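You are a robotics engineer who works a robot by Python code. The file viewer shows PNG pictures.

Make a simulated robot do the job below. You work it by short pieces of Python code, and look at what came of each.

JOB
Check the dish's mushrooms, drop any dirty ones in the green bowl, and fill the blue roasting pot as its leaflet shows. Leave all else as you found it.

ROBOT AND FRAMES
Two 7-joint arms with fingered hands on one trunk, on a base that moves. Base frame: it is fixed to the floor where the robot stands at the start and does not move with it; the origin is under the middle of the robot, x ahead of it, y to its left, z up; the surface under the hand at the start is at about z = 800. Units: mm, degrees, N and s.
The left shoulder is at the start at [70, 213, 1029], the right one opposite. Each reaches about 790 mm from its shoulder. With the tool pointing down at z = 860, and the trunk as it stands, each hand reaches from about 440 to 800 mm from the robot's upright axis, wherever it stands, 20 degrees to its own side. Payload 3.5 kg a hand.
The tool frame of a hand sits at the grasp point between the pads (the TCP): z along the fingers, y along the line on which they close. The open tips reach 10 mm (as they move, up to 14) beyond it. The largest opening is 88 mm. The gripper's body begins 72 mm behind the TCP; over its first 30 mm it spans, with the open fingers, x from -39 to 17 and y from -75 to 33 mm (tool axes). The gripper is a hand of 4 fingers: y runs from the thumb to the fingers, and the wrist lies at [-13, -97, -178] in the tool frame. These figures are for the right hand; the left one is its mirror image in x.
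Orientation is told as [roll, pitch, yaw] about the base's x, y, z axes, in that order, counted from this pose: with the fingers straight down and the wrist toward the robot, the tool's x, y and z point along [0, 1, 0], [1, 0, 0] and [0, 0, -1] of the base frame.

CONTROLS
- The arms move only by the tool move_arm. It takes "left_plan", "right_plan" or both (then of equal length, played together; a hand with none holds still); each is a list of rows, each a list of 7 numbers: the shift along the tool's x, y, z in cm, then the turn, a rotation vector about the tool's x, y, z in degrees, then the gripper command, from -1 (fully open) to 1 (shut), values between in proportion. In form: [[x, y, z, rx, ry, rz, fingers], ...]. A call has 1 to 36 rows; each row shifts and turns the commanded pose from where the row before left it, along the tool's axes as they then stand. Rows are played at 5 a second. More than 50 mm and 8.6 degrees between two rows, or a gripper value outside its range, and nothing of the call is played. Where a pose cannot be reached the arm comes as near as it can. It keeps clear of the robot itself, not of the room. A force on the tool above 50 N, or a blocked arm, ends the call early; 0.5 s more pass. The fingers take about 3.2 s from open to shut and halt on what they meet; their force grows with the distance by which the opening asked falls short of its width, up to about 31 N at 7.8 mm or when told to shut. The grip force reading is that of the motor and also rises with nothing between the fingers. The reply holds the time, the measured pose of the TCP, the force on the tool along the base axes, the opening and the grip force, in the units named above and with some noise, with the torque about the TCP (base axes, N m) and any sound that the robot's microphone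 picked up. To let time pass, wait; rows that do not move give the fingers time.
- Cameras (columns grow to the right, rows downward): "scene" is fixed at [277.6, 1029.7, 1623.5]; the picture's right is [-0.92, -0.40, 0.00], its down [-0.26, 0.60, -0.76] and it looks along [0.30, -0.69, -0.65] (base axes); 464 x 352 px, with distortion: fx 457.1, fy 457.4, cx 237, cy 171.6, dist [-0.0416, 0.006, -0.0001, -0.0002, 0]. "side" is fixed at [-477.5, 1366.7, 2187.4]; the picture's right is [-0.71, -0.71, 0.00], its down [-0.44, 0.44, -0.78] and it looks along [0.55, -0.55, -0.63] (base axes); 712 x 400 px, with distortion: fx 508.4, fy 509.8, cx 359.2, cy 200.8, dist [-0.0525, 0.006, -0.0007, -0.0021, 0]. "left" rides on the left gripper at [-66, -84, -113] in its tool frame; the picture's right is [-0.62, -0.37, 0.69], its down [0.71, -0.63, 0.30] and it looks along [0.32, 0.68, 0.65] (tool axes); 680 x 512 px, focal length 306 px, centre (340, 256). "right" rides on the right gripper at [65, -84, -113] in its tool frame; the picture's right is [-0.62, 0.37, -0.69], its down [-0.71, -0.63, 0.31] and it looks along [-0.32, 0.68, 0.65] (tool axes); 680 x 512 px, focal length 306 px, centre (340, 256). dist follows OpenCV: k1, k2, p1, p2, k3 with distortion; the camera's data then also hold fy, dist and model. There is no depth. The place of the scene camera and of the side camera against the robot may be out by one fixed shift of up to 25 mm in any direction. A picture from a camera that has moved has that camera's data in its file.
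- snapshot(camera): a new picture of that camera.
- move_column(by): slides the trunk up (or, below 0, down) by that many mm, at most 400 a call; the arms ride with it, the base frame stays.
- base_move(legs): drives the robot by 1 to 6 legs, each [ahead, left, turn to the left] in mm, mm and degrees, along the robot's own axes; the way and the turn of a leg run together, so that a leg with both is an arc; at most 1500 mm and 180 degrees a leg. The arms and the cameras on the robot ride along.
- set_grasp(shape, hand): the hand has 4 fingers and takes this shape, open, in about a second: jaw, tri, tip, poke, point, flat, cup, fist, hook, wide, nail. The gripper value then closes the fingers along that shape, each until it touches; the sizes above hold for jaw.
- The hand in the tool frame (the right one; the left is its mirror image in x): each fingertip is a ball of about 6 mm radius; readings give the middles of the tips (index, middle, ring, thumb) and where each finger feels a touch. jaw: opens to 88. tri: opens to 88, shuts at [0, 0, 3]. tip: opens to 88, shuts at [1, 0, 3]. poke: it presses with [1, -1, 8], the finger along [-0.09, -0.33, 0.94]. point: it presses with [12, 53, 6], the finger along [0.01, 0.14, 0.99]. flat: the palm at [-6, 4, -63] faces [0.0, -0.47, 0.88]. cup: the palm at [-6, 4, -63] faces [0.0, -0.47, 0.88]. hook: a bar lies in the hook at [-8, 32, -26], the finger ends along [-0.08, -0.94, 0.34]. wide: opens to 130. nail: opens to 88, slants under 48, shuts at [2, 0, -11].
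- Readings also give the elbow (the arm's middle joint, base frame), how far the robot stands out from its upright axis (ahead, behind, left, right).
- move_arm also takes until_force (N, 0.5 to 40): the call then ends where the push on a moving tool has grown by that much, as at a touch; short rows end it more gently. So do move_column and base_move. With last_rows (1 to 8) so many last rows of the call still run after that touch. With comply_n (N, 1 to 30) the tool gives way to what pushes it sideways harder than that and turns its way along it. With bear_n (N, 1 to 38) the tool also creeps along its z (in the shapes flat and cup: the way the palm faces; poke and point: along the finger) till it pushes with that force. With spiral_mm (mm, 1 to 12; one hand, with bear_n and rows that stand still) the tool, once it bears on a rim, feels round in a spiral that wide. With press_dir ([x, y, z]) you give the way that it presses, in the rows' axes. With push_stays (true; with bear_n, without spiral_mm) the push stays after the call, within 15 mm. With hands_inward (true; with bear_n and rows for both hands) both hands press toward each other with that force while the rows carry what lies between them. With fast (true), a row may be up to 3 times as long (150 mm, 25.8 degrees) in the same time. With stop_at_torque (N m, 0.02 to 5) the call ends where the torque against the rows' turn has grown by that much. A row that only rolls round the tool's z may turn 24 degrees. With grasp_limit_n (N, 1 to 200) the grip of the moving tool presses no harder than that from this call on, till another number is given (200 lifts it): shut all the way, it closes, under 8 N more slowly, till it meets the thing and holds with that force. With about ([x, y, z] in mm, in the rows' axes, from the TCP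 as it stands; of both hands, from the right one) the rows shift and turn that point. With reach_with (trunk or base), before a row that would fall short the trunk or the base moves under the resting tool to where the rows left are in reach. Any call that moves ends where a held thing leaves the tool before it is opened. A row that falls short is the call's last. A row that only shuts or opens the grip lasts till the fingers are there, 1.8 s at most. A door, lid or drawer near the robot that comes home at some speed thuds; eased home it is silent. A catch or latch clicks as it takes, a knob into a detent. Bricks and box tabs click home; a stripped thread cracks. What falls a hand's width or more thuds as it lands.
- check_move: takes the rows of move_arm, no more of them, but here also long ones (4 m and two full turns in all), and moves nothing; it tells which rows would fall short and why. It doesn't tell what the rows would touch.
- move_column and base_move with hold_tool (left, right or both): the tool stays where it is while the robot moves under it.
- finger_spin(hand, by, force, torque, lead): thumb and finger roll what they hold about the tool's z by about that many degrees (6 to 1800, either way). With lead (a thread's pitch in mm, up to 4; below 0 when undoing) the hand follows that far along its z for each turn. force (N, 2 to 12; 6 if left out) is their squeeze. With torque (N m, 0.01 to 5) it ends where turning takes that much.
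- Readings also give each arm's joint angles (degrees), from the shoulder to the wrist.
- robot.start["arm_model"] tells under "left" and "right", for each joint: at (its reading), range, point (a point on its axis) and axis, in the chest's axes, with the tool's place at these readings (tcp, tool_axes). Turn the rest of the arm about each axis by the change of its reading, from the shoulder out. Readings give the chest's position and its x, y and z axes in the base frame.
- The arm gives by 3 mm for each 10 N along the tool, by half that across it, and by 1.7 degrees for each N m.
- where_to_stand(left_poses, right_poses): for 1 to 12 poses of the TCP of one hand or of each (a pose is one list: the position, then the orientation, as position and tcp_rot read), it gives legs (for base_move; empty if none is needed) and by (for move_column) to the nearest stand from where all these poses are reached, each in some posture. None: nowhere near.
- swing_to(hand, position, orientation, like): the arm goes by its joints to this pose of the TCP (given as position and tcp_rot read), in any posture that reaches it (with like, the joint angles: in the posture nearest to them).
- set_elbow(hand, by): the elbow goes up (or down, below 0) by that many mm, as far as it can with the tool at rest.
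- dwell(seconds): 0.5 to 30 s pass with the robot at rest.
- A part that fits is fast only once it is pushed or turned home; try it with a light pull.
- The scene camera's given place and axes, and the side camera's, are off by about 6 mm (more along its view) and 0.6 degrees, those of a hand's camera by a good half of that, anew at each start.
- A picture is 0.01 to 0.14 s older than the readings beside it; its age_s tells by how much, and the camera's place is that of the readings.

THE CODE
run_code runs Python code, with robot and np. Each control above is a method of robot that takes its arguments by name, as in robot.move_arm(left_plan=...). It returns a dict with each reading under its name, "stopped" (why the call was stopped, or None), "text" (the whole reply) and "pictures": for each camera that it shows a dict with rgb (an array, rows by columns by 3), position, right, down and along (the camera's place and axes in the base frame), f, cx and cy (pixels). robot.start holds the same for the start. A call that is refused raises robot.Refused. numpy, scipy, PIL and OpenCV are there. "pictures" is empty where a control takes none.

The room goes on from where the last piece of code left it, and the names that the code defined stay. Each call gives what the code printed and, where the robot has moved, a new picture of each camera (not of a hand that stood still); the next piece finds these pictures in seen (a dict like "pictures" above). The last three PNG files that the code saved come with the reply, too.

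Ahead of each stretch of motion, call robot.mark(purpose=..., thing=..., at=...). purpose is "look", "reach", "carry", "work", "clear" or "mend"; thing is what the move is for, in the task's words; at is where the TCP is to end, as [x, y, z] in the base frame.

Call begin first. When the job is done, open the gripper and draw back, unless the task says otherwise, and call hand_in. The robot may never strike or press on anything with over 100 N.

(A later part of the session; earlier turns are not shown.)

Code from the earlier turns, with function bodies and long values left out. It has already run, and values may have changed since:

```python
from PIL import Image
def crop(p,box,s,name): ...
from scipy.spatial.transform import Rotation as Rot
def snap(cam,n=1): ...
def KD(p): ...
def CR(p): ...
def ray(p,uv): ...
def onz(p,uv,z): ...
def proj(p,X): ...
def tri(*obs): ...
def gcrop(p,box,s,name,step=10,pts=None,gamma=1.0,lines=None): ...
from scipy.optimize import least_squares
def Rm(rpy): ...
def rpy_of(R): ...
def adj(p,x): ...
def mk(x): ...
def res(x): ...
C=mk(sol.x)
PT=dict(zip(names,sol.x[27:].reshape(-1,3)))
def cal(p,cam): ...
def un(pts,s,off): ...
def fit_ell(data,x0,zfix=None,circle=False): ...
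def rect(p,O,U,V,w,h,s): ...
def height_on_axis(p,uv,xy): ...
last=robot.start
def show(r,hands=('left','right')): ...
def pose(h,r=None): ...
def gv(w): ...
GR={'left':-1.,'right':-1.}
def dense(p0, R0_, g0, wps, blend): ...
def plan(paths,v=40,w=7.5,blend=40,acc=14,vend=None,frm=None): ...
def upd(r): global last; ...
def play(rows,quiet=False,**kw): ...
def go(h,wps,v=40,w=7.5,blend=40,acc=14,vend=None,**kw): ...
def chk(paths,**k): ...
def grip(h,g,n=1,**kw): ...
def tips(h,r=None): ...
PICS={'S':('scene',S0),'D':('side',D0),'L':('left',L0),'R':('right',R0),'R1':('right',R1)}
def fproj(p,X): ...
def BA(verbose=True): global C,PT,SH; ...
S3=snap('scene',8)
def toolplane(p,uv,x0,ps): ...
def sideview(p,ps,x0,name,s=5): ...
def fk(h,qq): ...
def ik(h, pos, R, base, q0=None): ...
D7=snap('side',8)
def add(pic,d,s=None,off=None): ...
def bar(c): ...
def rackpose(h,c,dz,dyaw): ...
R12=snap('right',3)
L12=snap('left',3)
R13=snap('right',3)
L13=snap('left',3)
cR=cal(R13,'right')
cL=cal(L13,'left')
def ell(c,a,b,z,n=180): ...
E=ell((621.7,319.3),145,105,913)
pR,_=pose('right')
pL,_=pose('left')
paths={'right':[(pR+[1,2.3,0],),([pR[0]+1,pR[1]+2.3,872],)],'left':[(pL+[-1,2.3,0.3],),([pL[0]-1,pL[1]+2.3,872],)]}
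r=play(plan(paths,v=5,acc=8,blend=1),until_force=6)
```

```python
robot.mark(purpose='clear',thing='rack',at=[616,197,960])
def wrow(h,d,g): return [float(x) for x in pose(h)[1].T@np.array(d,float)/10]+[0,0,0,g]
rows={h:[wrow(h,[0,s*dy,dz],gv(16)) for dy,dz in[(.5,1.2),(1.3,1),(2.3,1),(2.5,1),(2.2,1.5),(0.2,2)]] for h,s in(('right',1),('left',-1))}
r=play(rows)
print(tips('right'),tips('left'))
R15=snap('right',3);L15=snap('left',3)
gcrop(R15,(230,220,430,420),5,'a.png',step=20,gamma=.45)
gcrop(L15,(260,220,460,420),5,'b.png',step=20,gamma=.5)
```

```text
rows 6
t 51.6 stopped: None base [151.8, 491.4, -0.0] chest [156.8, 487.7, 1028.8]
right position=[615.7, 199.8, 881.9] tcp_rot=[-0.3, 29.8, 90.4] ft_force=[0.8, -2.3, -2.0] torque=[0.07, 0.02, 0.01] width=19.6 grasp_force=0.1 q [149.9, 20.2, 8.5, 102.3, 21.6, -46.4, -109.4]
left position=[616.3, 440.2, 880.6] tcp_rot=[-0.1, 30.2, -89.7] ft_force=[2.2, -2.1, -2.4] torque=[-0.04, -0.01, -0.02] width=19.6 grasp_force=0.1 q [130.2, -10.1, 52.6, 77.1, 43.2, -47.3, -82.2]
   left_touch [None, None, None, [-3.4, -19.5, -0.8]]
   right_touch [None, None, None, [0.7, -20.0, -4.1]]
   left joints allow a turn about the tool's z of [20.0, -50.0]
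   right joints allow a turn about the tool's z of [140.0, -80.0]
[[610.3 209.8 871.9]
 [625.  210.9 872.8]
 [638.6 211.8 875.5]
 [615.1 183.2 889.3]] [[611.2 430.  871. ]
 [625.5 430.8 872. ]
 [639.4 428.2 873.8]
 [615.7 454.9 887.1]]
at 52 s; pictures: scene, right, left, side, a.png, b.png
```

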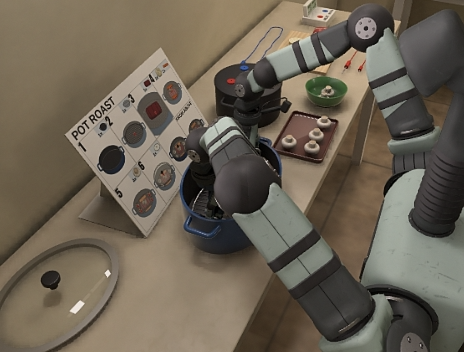

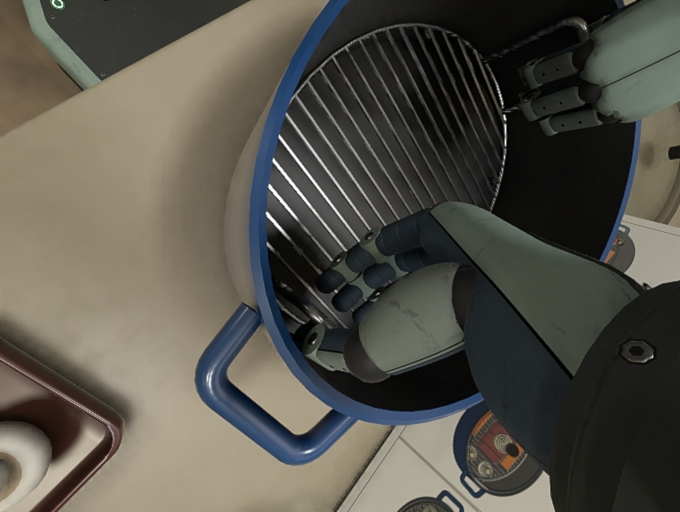

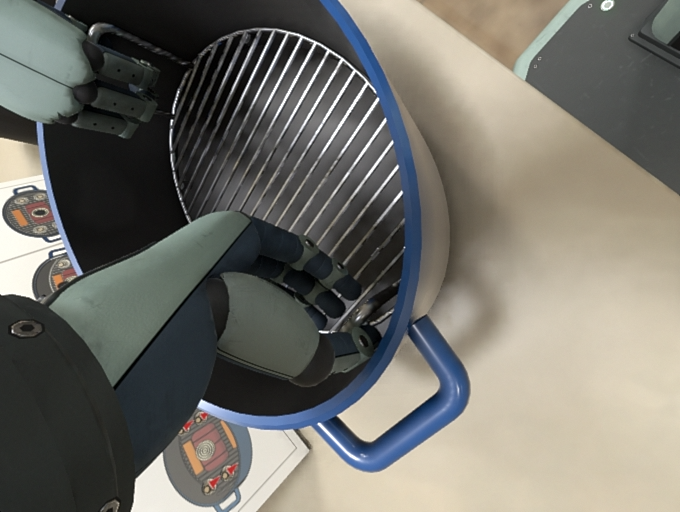

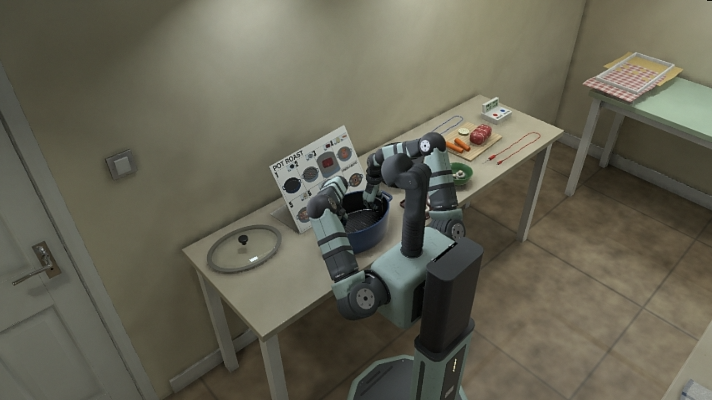

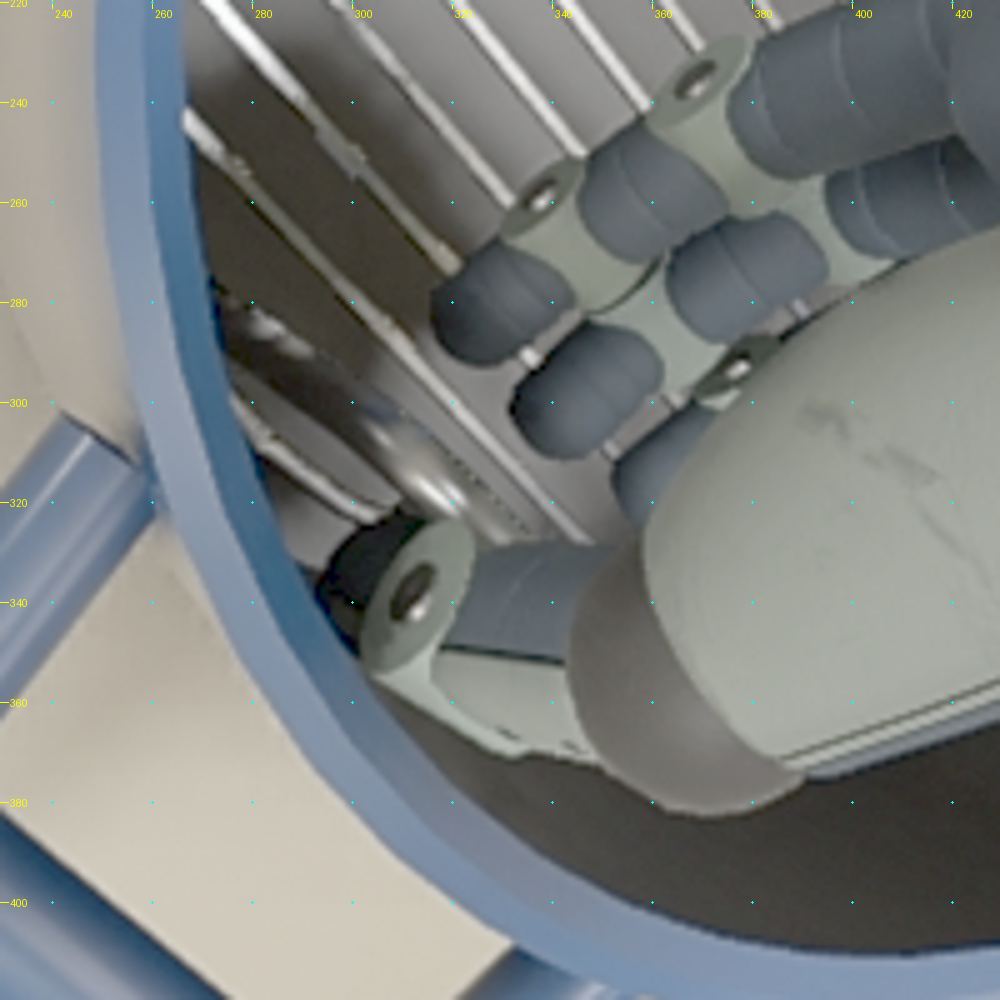

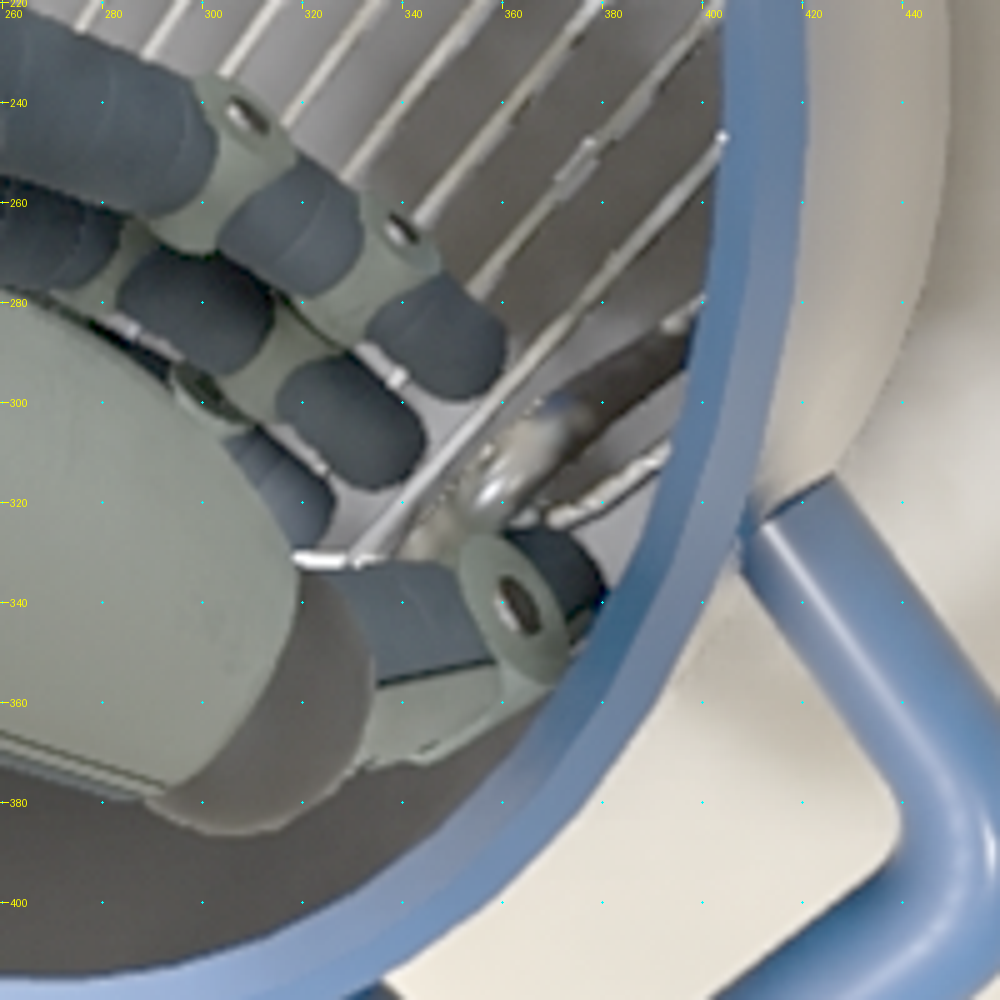

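```python
pR,_=pose('right');pL,_=pose('left')
cS=cal(S3,'scene');cD=cal(D7,'side')
print('meat',tri((cS,(320.3,39)),(cD,(480.5,134))))
for n,uv in [('c1far',(222,350)),('c1near',(452,392)),('c2far',(302,292)),('c2near',(510,360))]: print(n,onz(cS,un([uv],9,(260,20))[0],822))
poses={'meat':([655,-620,845],[0,0,0]),'onion':([762,-620,820],[0,0,-35]),'car':([715,-470,825],[0,0,0]),'meatP':([622,328,850],[0,0,0]),'meatH':([622,328,990],[0,0,0]),'onP':([622,320,880],[0,0,40]),'carF':([688,320,832],[0,0,90]),'carFH':([688,320,950],[0,0,90]),'carN':([556,320,832],[0,0,90])}
q0=[137,10,45,90,45,0,0]
for b in [(170,-50,0),(170,50,0),(170,130,0),(170,200,0),(230,20,0),(230,70,0),(170,0,20),(170,50,20),(200,-20,30)]:
    print(b,{k:ik('right',*v,(*b,1030),q0)[1] for k,v in poses.items()})
gcrop(D7,(420,95,550,195),9,'a.png')
```

```text
meat (array([ 658.2, -603.2,  844. ]), [1.0, 1.0])
c1far [ 748.  -439.7  822. ]
c1near [ 650.8 -442.5  822. ]
c2far [ 734.  -502.2  822. ]
c2near [ 636.9 -478.4  822. ]
(170, -50, 0) {'meat': 0.0, 'onion': 0.0, 'car': 0.0, 'meatP': 132.1, 'meatH': 140.6, 'onP': 85.4, 'carF': 95.5, 'carFH': 96.4, 'carN': 64.9}
(170, 50, 0) {'meat': 0.0, 'onion': 3.3, 'car': 0.0, 'meatP': 75.3, 'meatH': 77.4, 'onP': 20.9, 'carF': 33.9, 'carFH': 35.7, 'carN': 0.0}
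(170, 130, 0) {'meat': 27.7, 'onion': 47.4, 'car': 0.0, 'meatP': 28.9, 'meatH': 29.4, 'onP': 0.0, 'carF': 0.0, 'carFH': 0.0, 'carN': 0.0}
(170, 200, 0) {'meat': 72.2, 'onion': 90.1, 'car': 5.4, 'meatP': 0.0, 'meatH': 0.0, 'onP': 0.0, 'carF': 0.0, 'carFH': 0.0, 'carN': 0.0}
(230, 20, 0) {'meat': 0.0, 'onion': 0.0, 'car': 0.0, 'meatP': 97.9, 'meatH': 93.8, 'onP': 39.5, 'carF': 32.3, 'carFH': 33.7, 'carN': 13.3}
(230, 70, 0) {'meat': 0.0, 'onion': 0.0, 'car': 0.0, 'meatP': 68.9, 'meatH': 62.6, 'onP': 8.5, 'carF': 2.1, 'carFH': 3.7, 'carN': 0.0}
(170, 0, 20) {'meat': 0.0, 'onion': 0.0, 'car': 0.0, 'meatP': 37.6, 'meatH': 46.0, 'onP': 0.0, 'carF': 0.0, 'carFH': 0.0, 'carN': 0.0}
(170, 50, 20) {'meat': 5.0, 'onion': 0.0, 'car': 0.0, 'meatP': 11.7, 'meatH': 18.1, 'onP': 0.0, 'carF': 0.0, 'carFH': 0.0, 'carN': 0.0}
(200, -20, 30) {'meat': 0.0, 'onion': 0.0, 'car': 0.0, 'meatP': 21.1, 'meatH': 29.3, 'onP': 0.0, 'carF': 0.0, 'carFH': 0.0, 'carN': 0.0}
at 52 s; pictures: a.png
```

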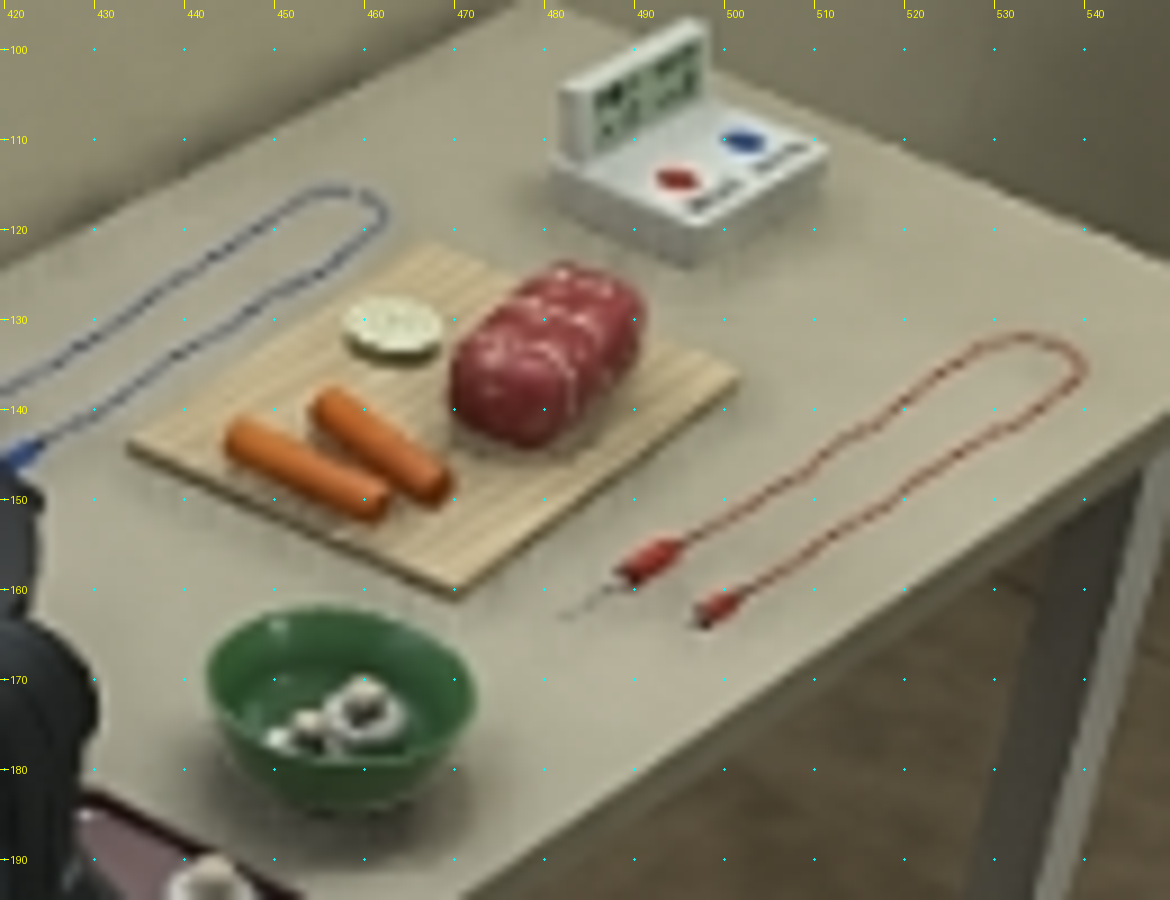

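```python
pR,_=pose('right');pL,_=pose('left')
paths={'right':[(pR+[0,2,14],),(pR+[0,12,65],)],'left':[(pL+[0,-2,14],),(pL+[0,-12,65],)]}
r=play(plan(paths,v=20,acc=6,blend=8))
R16=snap('right',3);L16=snap('left',3)
paths={'right':[([625,195,1000],[0,22,72],gv(30)),([650,-50,1000],[0,0,0],-1)],
       'left':[([606,440,1000],[0,24,-78],gv(24)),([500,880,1000],[0,0,-15],gv(60))]}
chk(paths,blend=40)
```

```text
rows 7
t 54.2 stopped: None base [151.8, 491.4, -0.0] chest [156.4, 489.7, 1027.9]
right position=[615.5, 212.9, 948.6] tcp_rot=[-0.3, 30.2, 90.4] ft_force=[0.2, 0.4, -0.3] torque=[-0.04, 0.02, -0.01] width=16.5 grasp_force=0.2 q [156.4, 16.9, 9.7, 98.8, 23.0, -56.6, -108.0]
left position=[615.4, 432.0, 946.4] tcp_rot=[0.0, 30.1, -89.7] ft_force=[0.8, -1.0, -0.8] torque=[-0.02, -0.01, -0.02] width=16.2 grasp_force=0.0 q [136.9, -13.2, 51.6, 70.0, 44.0, -58.9, -83.4]
   left joints allow a turn about the tool's z of [10.0, -50.0]
   right joints allow a turn about the tool's z of [130.0, -80.0]
17 rows: left hand would fall short: row 14, 15, 16, 17 (row 14: joint 1, 5 at its end (1 is at the shoulder); short by 23.0 mm and 3.0 degrees; another posture of the arm reaches the last pose; with reach_with the robot looks for a place from which the rows are in reach)
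left fingertips at the last pose, as now bent (base frame): [[512.0, 871.0, 998.0], [515.0, 886.0, 998.0], [520.0, 898.0, 1001.0], [487.0, 883.0, 999.0]]
right fingertips at the last pose, as now bent (base frame): [[664.0, -44.0, 996.0], [664.0, -58.0, 996.0], [664.0, -72.0, 999.0], [635.0, -49.0, 997.0]]
at 54 s; pictures: scene, right, left, side
```

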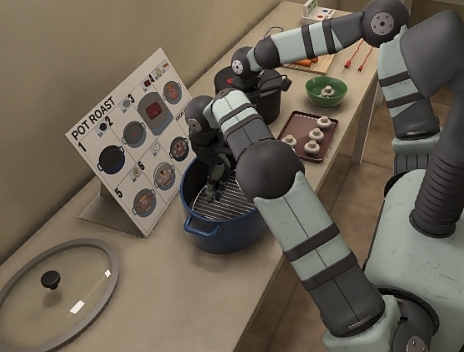

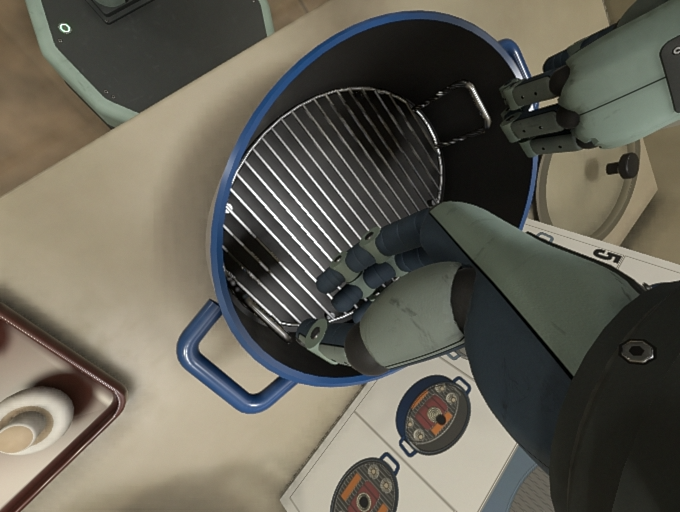

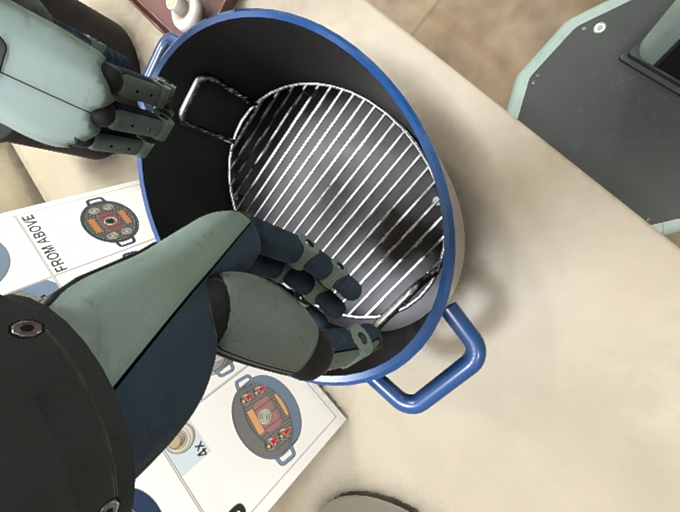

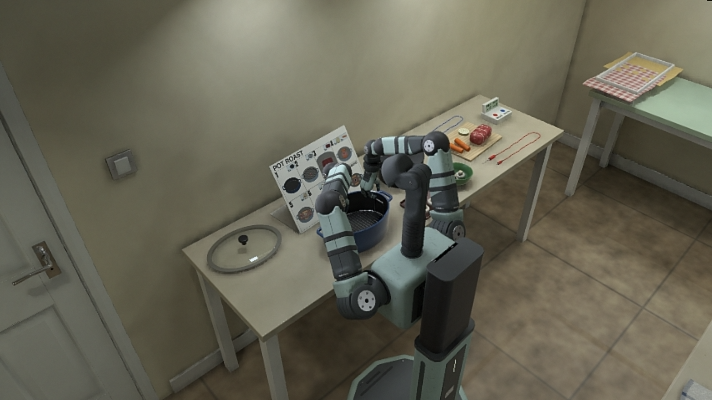

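```python
paths={'right':[([625,195,1000],[0,22,72],gv(30)),([650,-50,1000],[0,0,0],-1)],
       'left':[([612,450,985],[0,24,-78],gv(24)),([580,900,985],[0,0,0],gv(60))]}
rows=plan(paths,blend=40);t=robot.check_move(**{h+'_plan':x for h,x in rows.items()})['text'];print(t)
if t.startswith('every row'):
    robot.mark(purpose='reach',thing='meat',at=[658,-595,850])
    r=play(rows)
    r=upd(robot.set_grasp(shape='wide',hand='right'));print(r['right_width'],r['right_fingertips'])
    r=upd(robot.base_move(legs=[[10,-560,0]]));show(r)
    R17=snap('right',4);L17=snap('left',3)
```

```text
every row is in reach
left fingertips at the last pose, as now bent (base frame): [[594.0, 895.0, 983.0], [593.0, 910.0, 983.0], [594.0, 923.0, 986.0], [566.0, 900.0, 984.0]]
right fingertips at the last pose, as now bent (base frame): [[664.0, -44.0, 996.0], [664.0, -58.0, 996.0], [664.0, -72.0, 999.0], [635.0, -49.0, 997.0]]
rows 17
t 58.2 stopped: None base [151.8, 491.4, -0.0] chest [153.5, 490.8, 1029.1]
right position=[650.4, -49.0, 1000.3] tcp_rot=[-0.1, 0.2, -0.1] ft_force=[0.3, 0.4, -0.7] torque=[-0.02, -0.02, -0.01] width=82.4 grasp_force=0.0 q [167.3, 49.8, -1.4, 74.2, 37.1, -37.7, -67.7]
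left position=[581.7, 900.9, 985.7] tcp_rot=[0.3, 0.2, -0.2] ft_force=[1.1, -0.9, 0.5] torque=[0.0, 0.01, 0.03] width=59.8 grasp_force=0.0 q [171.0, 76.7, 43.0, 109.9, 83.5, -7.2, -60.5]
   left joints allow a turn about the tool's z of [210.0, 0.0]
   right joints allow a turn about the tool's z of [100.0, -50.0]
127.7 [[5.1, 69.5, -11.8], [-8.2, 70.1, -11.1], [-22.5, 69.0, -13.2], [-0.1, -69.8, -11.8]]
t 62.8 stopped: None base [160.0, -71.2, -0.8] chest [158.2, -73.0, 1028.5]
left position=[592.7, 330.7, 985.1] tcp_rot=[0.4, 0.3, -0.9] ft_force=[-0.1, 0.6, -0.2] torque=[0.01, 0.0, -0.03] width=59.8 grasp_force=0.1 q [170.9, 76.5, 43.0, 109.7, 83.3, -7.2, -60.6]
right position=[646.6, -618.7, 999.0] tcp_rot=[-0.1, 0.2, -0.9] ft_force=[0.0, -0.6, -0.3] torque=[0.02, 0.01, 0.0] width=129.6 grasp_force=0.0 q [167.4, 49.8, -1.4, 74.3, 37.2, -37.7, -67.7]
at 63 s; pictures: scene, right, left, side
```

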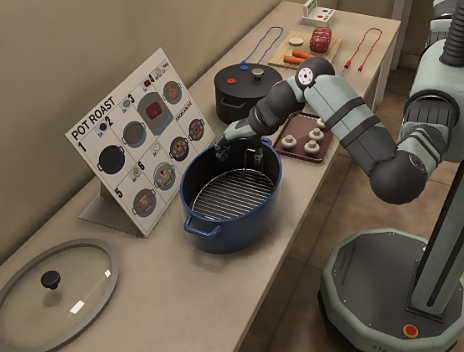

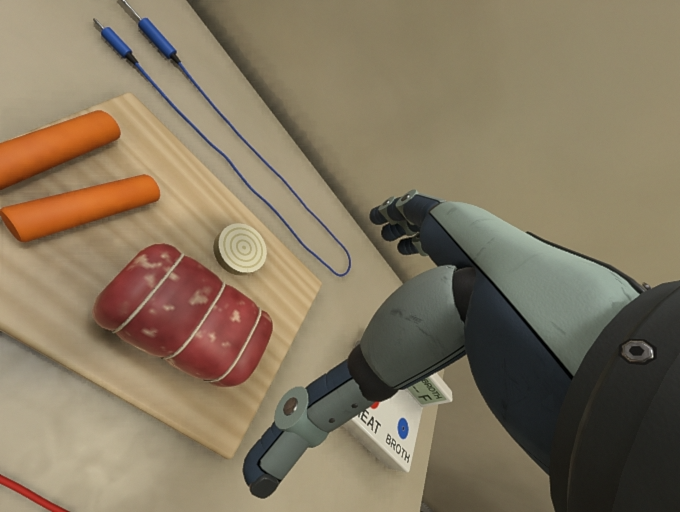

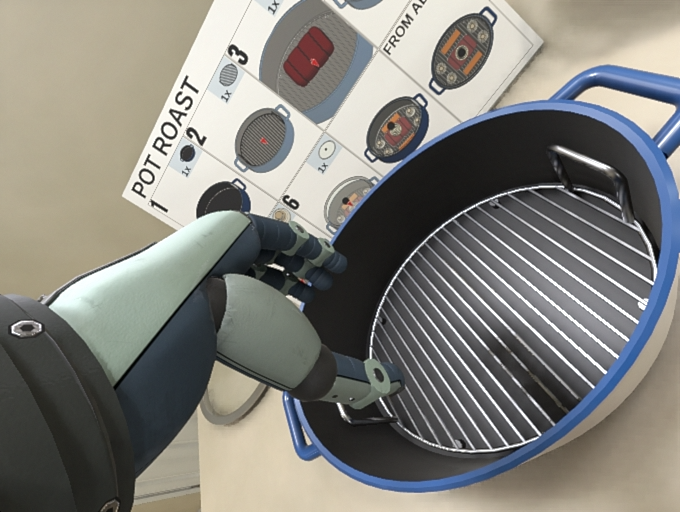

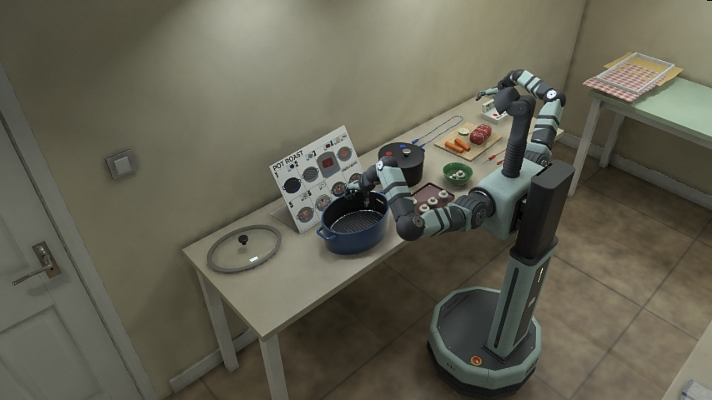

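```python
S17=snap('scene',12);D17=snap('side',12);last17=dict(last)
gcrop(R17,(0,85,340,465),3.2,'a.png',step=20)
gcrop(S17,(260,15,350,85),12,'b.png',step=10)
BL=PT['lfBL'];LO=PT['lfTL'];LV=BL-LO;LH=np.linalg.norm(LV);LV/=LH;LU=PT['lfBR']-BL;LW=np.linalg.norm(LU);LU/=LW
Image.fromarray(rect(cal(L17,'left'),LO,LU,LV,LW,LH,3.2)).save('c.png')
```

```text
at 63 s; pictures: a.png, b.png, c.png
```

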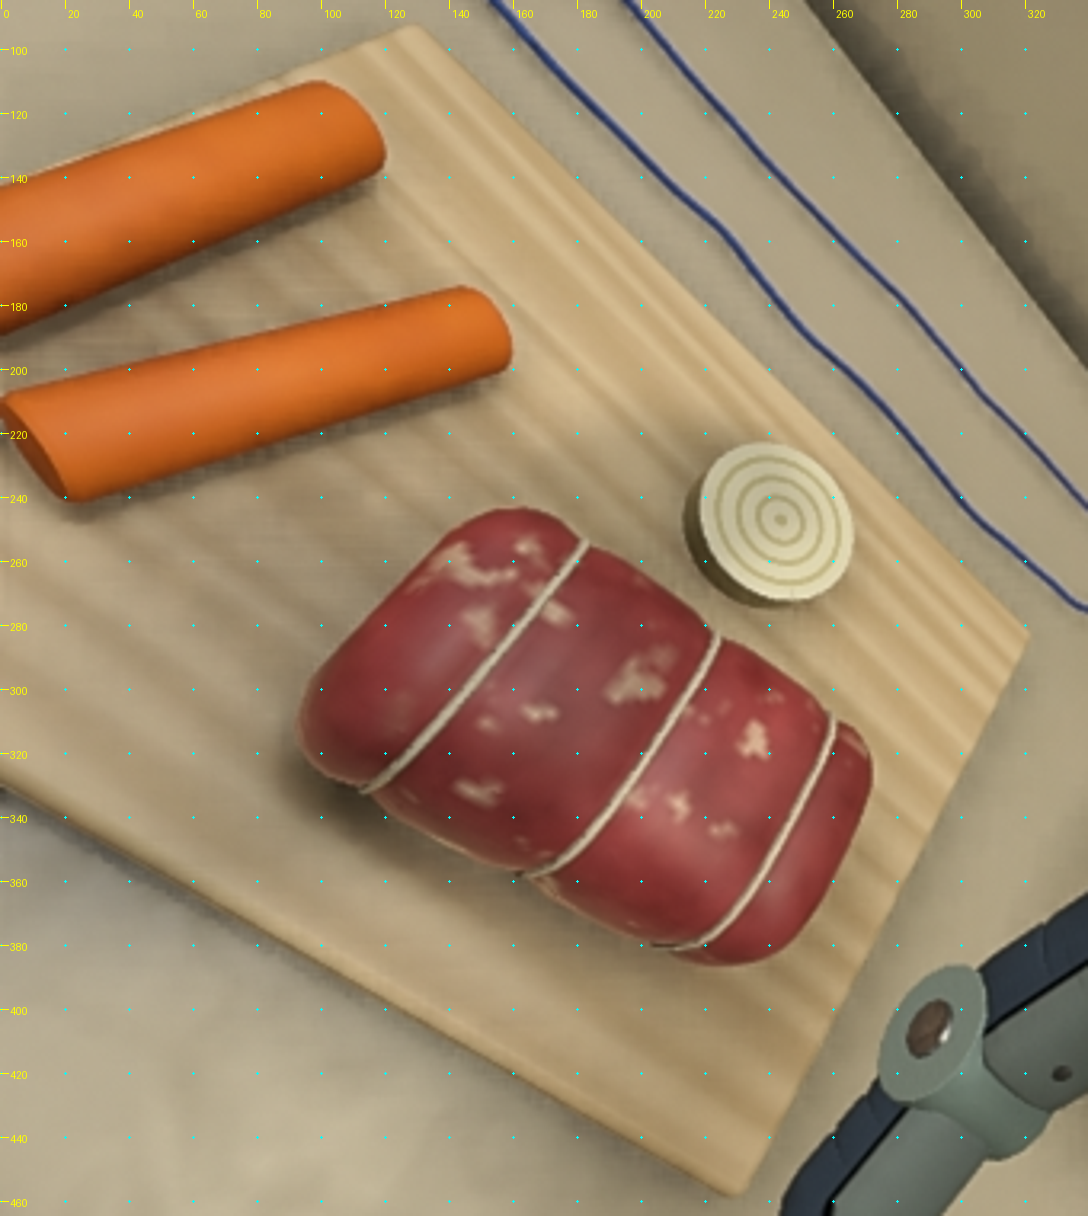

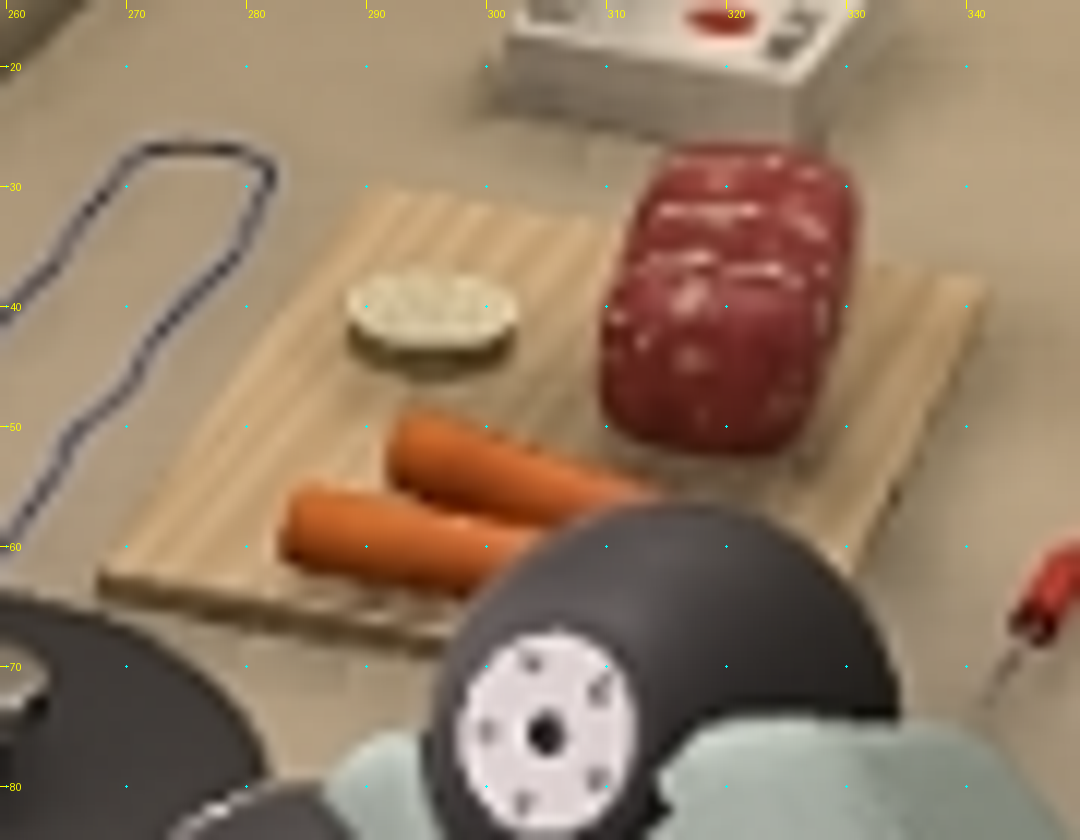

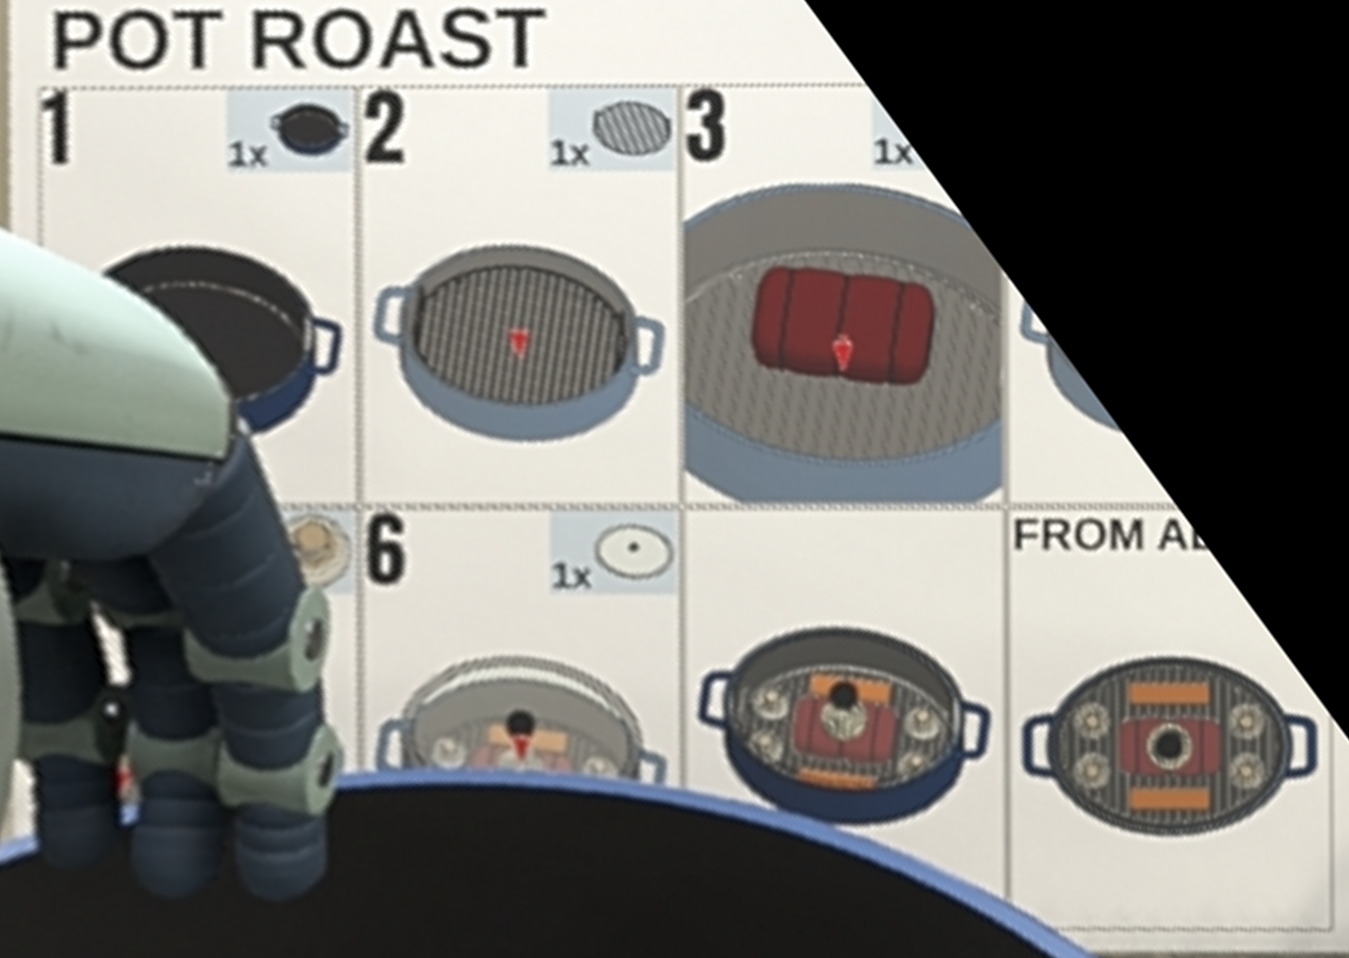

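```python
PICS.update(R17=('right',R17),R12=('right',R12),L12=('left',L12))
add('R17',dict(onion=(781,520),board=(416,25),bFR=(1030,635),bNR=(740,1196)),3.2,(0,85))
add('S',dict(bFR=(378,190),bNR=(990,280),onion=(432,309),board=(97,572)),12,(260,15))
add('D',dict(onion=(394,323),board=(126,441),bFR=(430,240),bNR=(740,372)),9,(420,95))
add('R17',dict(blue=(403.5,428)));add('S',dict(blue=(324.6,10.5)));add('D',dict(blue=(502.2,110.2)))
add('R12',dict(hRn=(413,577),hRf=(508,659),lfBR=(543,848),M1=(152,709)),1.9,(0,0))
add('L12',dict(hLn=(871,594),hLf=(775,674),lfBL=(671,727),M1=(384,39)),1.9,(0,0))
BA()
def fit_se(data,x0,e1,e2):
    # superellipsoid silhouettes: cx,cy,cz,a(width),b(length),c(height),yaw
    rays=[(ray(p,uv),w) for p,uvs,w in data for uv in uvs]
    def f(x):
        R=Rot.from_euler('z',x[6],degrees=True).as_matrix();r=[];e1,e2=x[7:9]
        for (o,d),w in rays:
            t0=(x[:3]-o)@d;X=((o+d*(t0+np.linspace(-80,80,321)[:,None]))-x[:3])@R/x[3:6]
            F=((np.abs(X[:,0])**e1+np.abs(X[:,2])**e1)**(e2/e1)+np.abs(X[:,1])**e2)**(1/e2);r.append((F.min()-1)*35*w)
        r.append((x[2]-x[5]-BZ)*2);r+=[(e1-3.5)*.3,(e2-5)*.2]
        return np.array(r)
    s=least_squares(f,np.r_[x0,e1,e2]);return s.x,s.fun
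BZ=np.mean([PT[k][2] for k in('board','bFR','bNR')]);print('board z',BZ)
mR=un([(297,715),(325,655),(385,597),(450,530),(515,507),(565,522),(650,578),(780,672),(860,735),(874,775),(845,870),(800,940),(730,966),(590,913),(450,845),(325,770)],3.2,(0,85))
mS=un([(600,340),(622,260),(665,160),(740,142),(830,158),(858,210),(848,300),(815,410),(780,448),(700,453),(620,425)],12,(260,15))
mD=un([(450,385),(465,340),(520,295),(570,262),(625,275),(646,320),(630,368),(585,410),(530,446),(475,428)],9,(420,95))
print('meat',*fit_se([(C['R17'],mR,1),(C['S'],mS,.4),(C['D'],mD,.3)],[658,-603,840,36,62,30,0],3.5,5))
print('onion',fit_ell([(C['R17'],un([(699,505),(720,460),(768,442),(825,470),(854,535),(835,585),(790,600),(725,568)],3.2,(0,85)))],[762,-620,820,27,27,0],zfix=PT['onion'][2],circle=True)[0])
```

```text
cost 67.26544357575827 {'scene': [0.59, 0.87, 2.56, -0.42, -0.2, 0.09], 'side': [-1.88, -0.93, -1.76, -0.06, 0.07, 0.1], 'left': [-0.06, -3.58, -6.93, -0.1, -0.02, -0.03], 'right': [-0.15, 0.9, -1.33, -0.19, 0.29, -0.39]} [12.9 15.3 -1.2]
[[-0.02, 0.44, 0.13, -0.15, 0.01, -0.02], [0.31, 0.62, -0.59, -0.05, 0.05, -0.03], [-1.03, -0.89, 0.07, 0.13, -0.04, 0.01], [-0.02, 0.61, 0.06, -0.08, -0.0, 0.01], [0.19, -0.37, -0.08, 0.06, -0.04, -0.01], [0.18, 0.28, 0.03, -0.05, 0.01, 0.02], [0.01, -0.08, -0.24, 0.03, -0.01, -0.0], [-0.11, 0.19, -0.08, -0.04, -0.03, 0.0], [0.11, 2.18, 0.05, -0.06, 0.06, -0.07], [0.21, 0.19, 0.09, -0.06, 0.09, 0.01]]
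M1 [572.   32.6 841.5] 1.4
M2 [580.7 -36.3 841.2] 0.5
M4 [504.1  31.4 841. ] 0.6
M5 [509.8 -29.8 841.2] 0.9
M6 [ 507.  -101.2  840.2] 0.6
lfBR [789.1  70.  804.7] 0.5
lfTL [ 916.6  496.6 1064.7] 0.1
lfBL [767.3 489.5 804.5] 0.9
hRn [595.4 143.7 897.3] 0.4
hRf [649.2 144.7 894.8] 1.1
hLn [595.6 495.2 898.2] 0.4
hLf [650.  494.1 898.3] 0.6
onion [ 753.8 -594.   826.6] 0.4
board [ 801.3 -409.   810. ] 0.2
red [789.2 -52.9 925.5] 2.9
knob [855.2 695.1 859.4] 0.2
rk1 [635.3 547.9 880.4] 0.6
rk2 [591.1 547.1 882.8] 0.9
rk1b [637.1 547.8 813.3] 0.6
rk2b [589.7 545.2 812.1] 1.2
foot [678.8 592.6 804.8] 0.2
M3 [ 574.7 -101.9  838. ] 0.5
rk4b [577.1 801.5 810.5] 2.5
rk3b [626.7 804.4 810.3] 0.2
rk4 [580.7 801.3 878.8] 1.6
rk3 [624.  802.7 877.9] 1.0
fNL [534.4 756.5 809.5] 0.2
fNR [541.9 585.3 812.6] 0.1
fFL [672.9 763.1 808.4] 1.2
bFR [ 808.  -703.5  814.4] 0.4
bNR [ 595.1 -711.6  815.2] 0.3
blue [ 721.9 -908.4  835.7] 0.1
board z 813.2012185617532
meat [ 657.2 -600.4  846.1   36.5   64.2   32.8    7.6    2.7    5.5] [-0.1  0.4 -0.1 -0.   0.1  0.5  0.2 -0.2  0.2 -0.4 -0.1  0.2  0.2 -0.5  0.3  0.2 -0.2 -0.3  0.2 -0.4  0.1 -0.2 -0.2  0.1  0.  -0.4 -0.3 -0.3 -0.3 -1.  -0.1
  0.3  0.   0.  -0.3 -0.2 -0.5  0.1 -0.2  0.1]
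onion [ 754.2 -594.2  820.    28.    27.   -73.2]
at 63 s; pictures: none, as the robot has not moved
```

```python
def gw(w): return float(np.clip(1-w/65.,-1,1))
GR['right']=-1
MC=np.array([657.2,-600.4,846]);oM=[0,0,7.6];tM=MC-Rm(oM)@[-3,0,3];print(tM)
robot.mark(purpose='reach',thing='meat',at=[float(x) for x in tM])
r=go('right',[(tM+[0,0,65],oM,gw(98)),(tM,oM,gw(96))],v=30,vend=5)
print(r['right_fingertips'])
R18=snap('right',3);last18=dict(last)
```

```text
[ 656.8 -597.4  849. ]
rows 10
t 65.3 stopped: None base [160.0, -71.3, -0.8] chest [158.2, -72.6, 1028.5]
right position=[657.4, -597.4, 850.4] tcp_rot=[0.0, 0.1, 7.3] ft_force=[-0.1, -0.6, 0.5] torque=[0.06, 0.01, 0.02] width=98.1 grasp_force=0.1 q [155.3, 61.0, -1.3, 83.3, 23.0, -24.0, -72.8]
   right joints allow a turn about the tool's z of [130.0, -70.0]
[[5.4, 52.7, 0.1], [-9.0, 54.2, 0.3], [-23.1, 54.8, -2.4], [-0.6, -53.9, -1.1]]
at 65 s; pictures: scene, right, side
```

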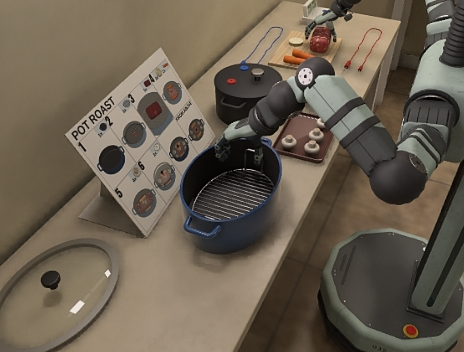

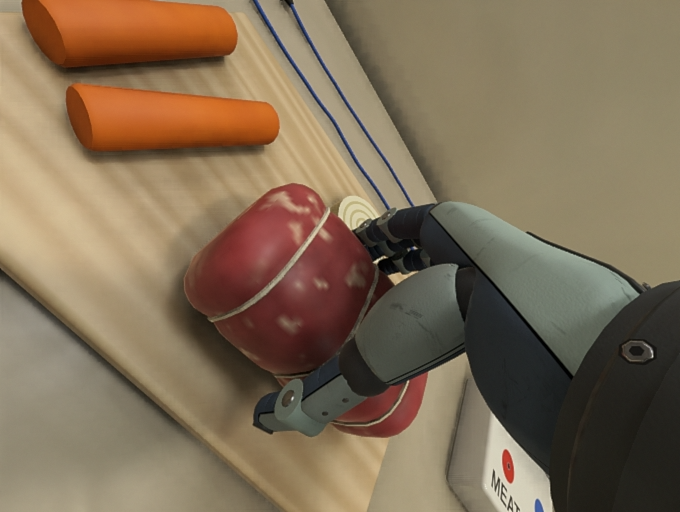

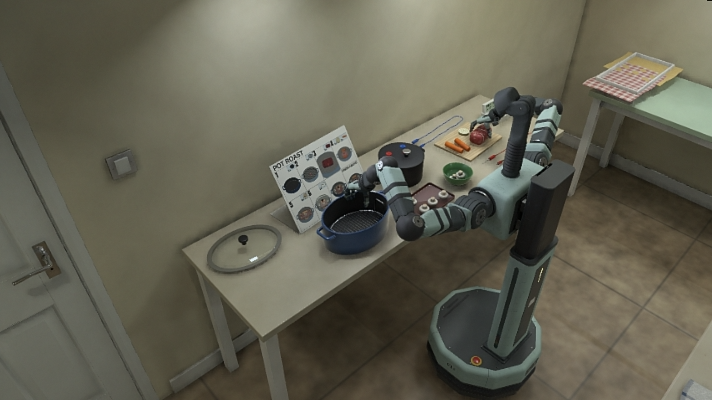

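```python
r=play({'right':[[0,0,.3,0,0,0,gw(90)],[0,0,0,0,0,0,1],[0,0,0,0,0,0,1]]},grasp_limit_n=28)
print(r['right_fingertips'])
gcrop(R18,(0,0,300,170),4,'a.png',step=20)
```

```text
rows 3
t 68.0 stopped: None base [160.0, -71.3, -0.8] chest [158.5, -72.7, 1028.4]
right position=[657.8, -597.5, 845.6] tcp_rot=[0.0, 0.2, 7.4] ft_force=[-1.3, 0.1, 0.4] torque=[-0.03, 0.02, 0.01] width=66.7 grasp_force=28.1 q [154.6, 61.1, -1.1, 83.1, 22.6, -24.0, -72.9]
   left_mean force [-0.17, 0.15, -0.11]
   right_mean force [-0.29, 0.41, 0.16]
   right_touch [[4.7, 35.4, 2.3], [-9.9, 35.1, 2.5], [-22.9, 35.0, 0.7], [1.3, -36.6, 1.1]]
   right joints allow a turn about the tool's z of [130.0, -70.0]
[[3.8, 37.7, 2.5], [-9.8, 39.3, 3.6], [-23.9, 38.3, 0.1], [0.7, -41.6, 2.5]]
at 68 s; pictures: scene, right, side, a.png
```

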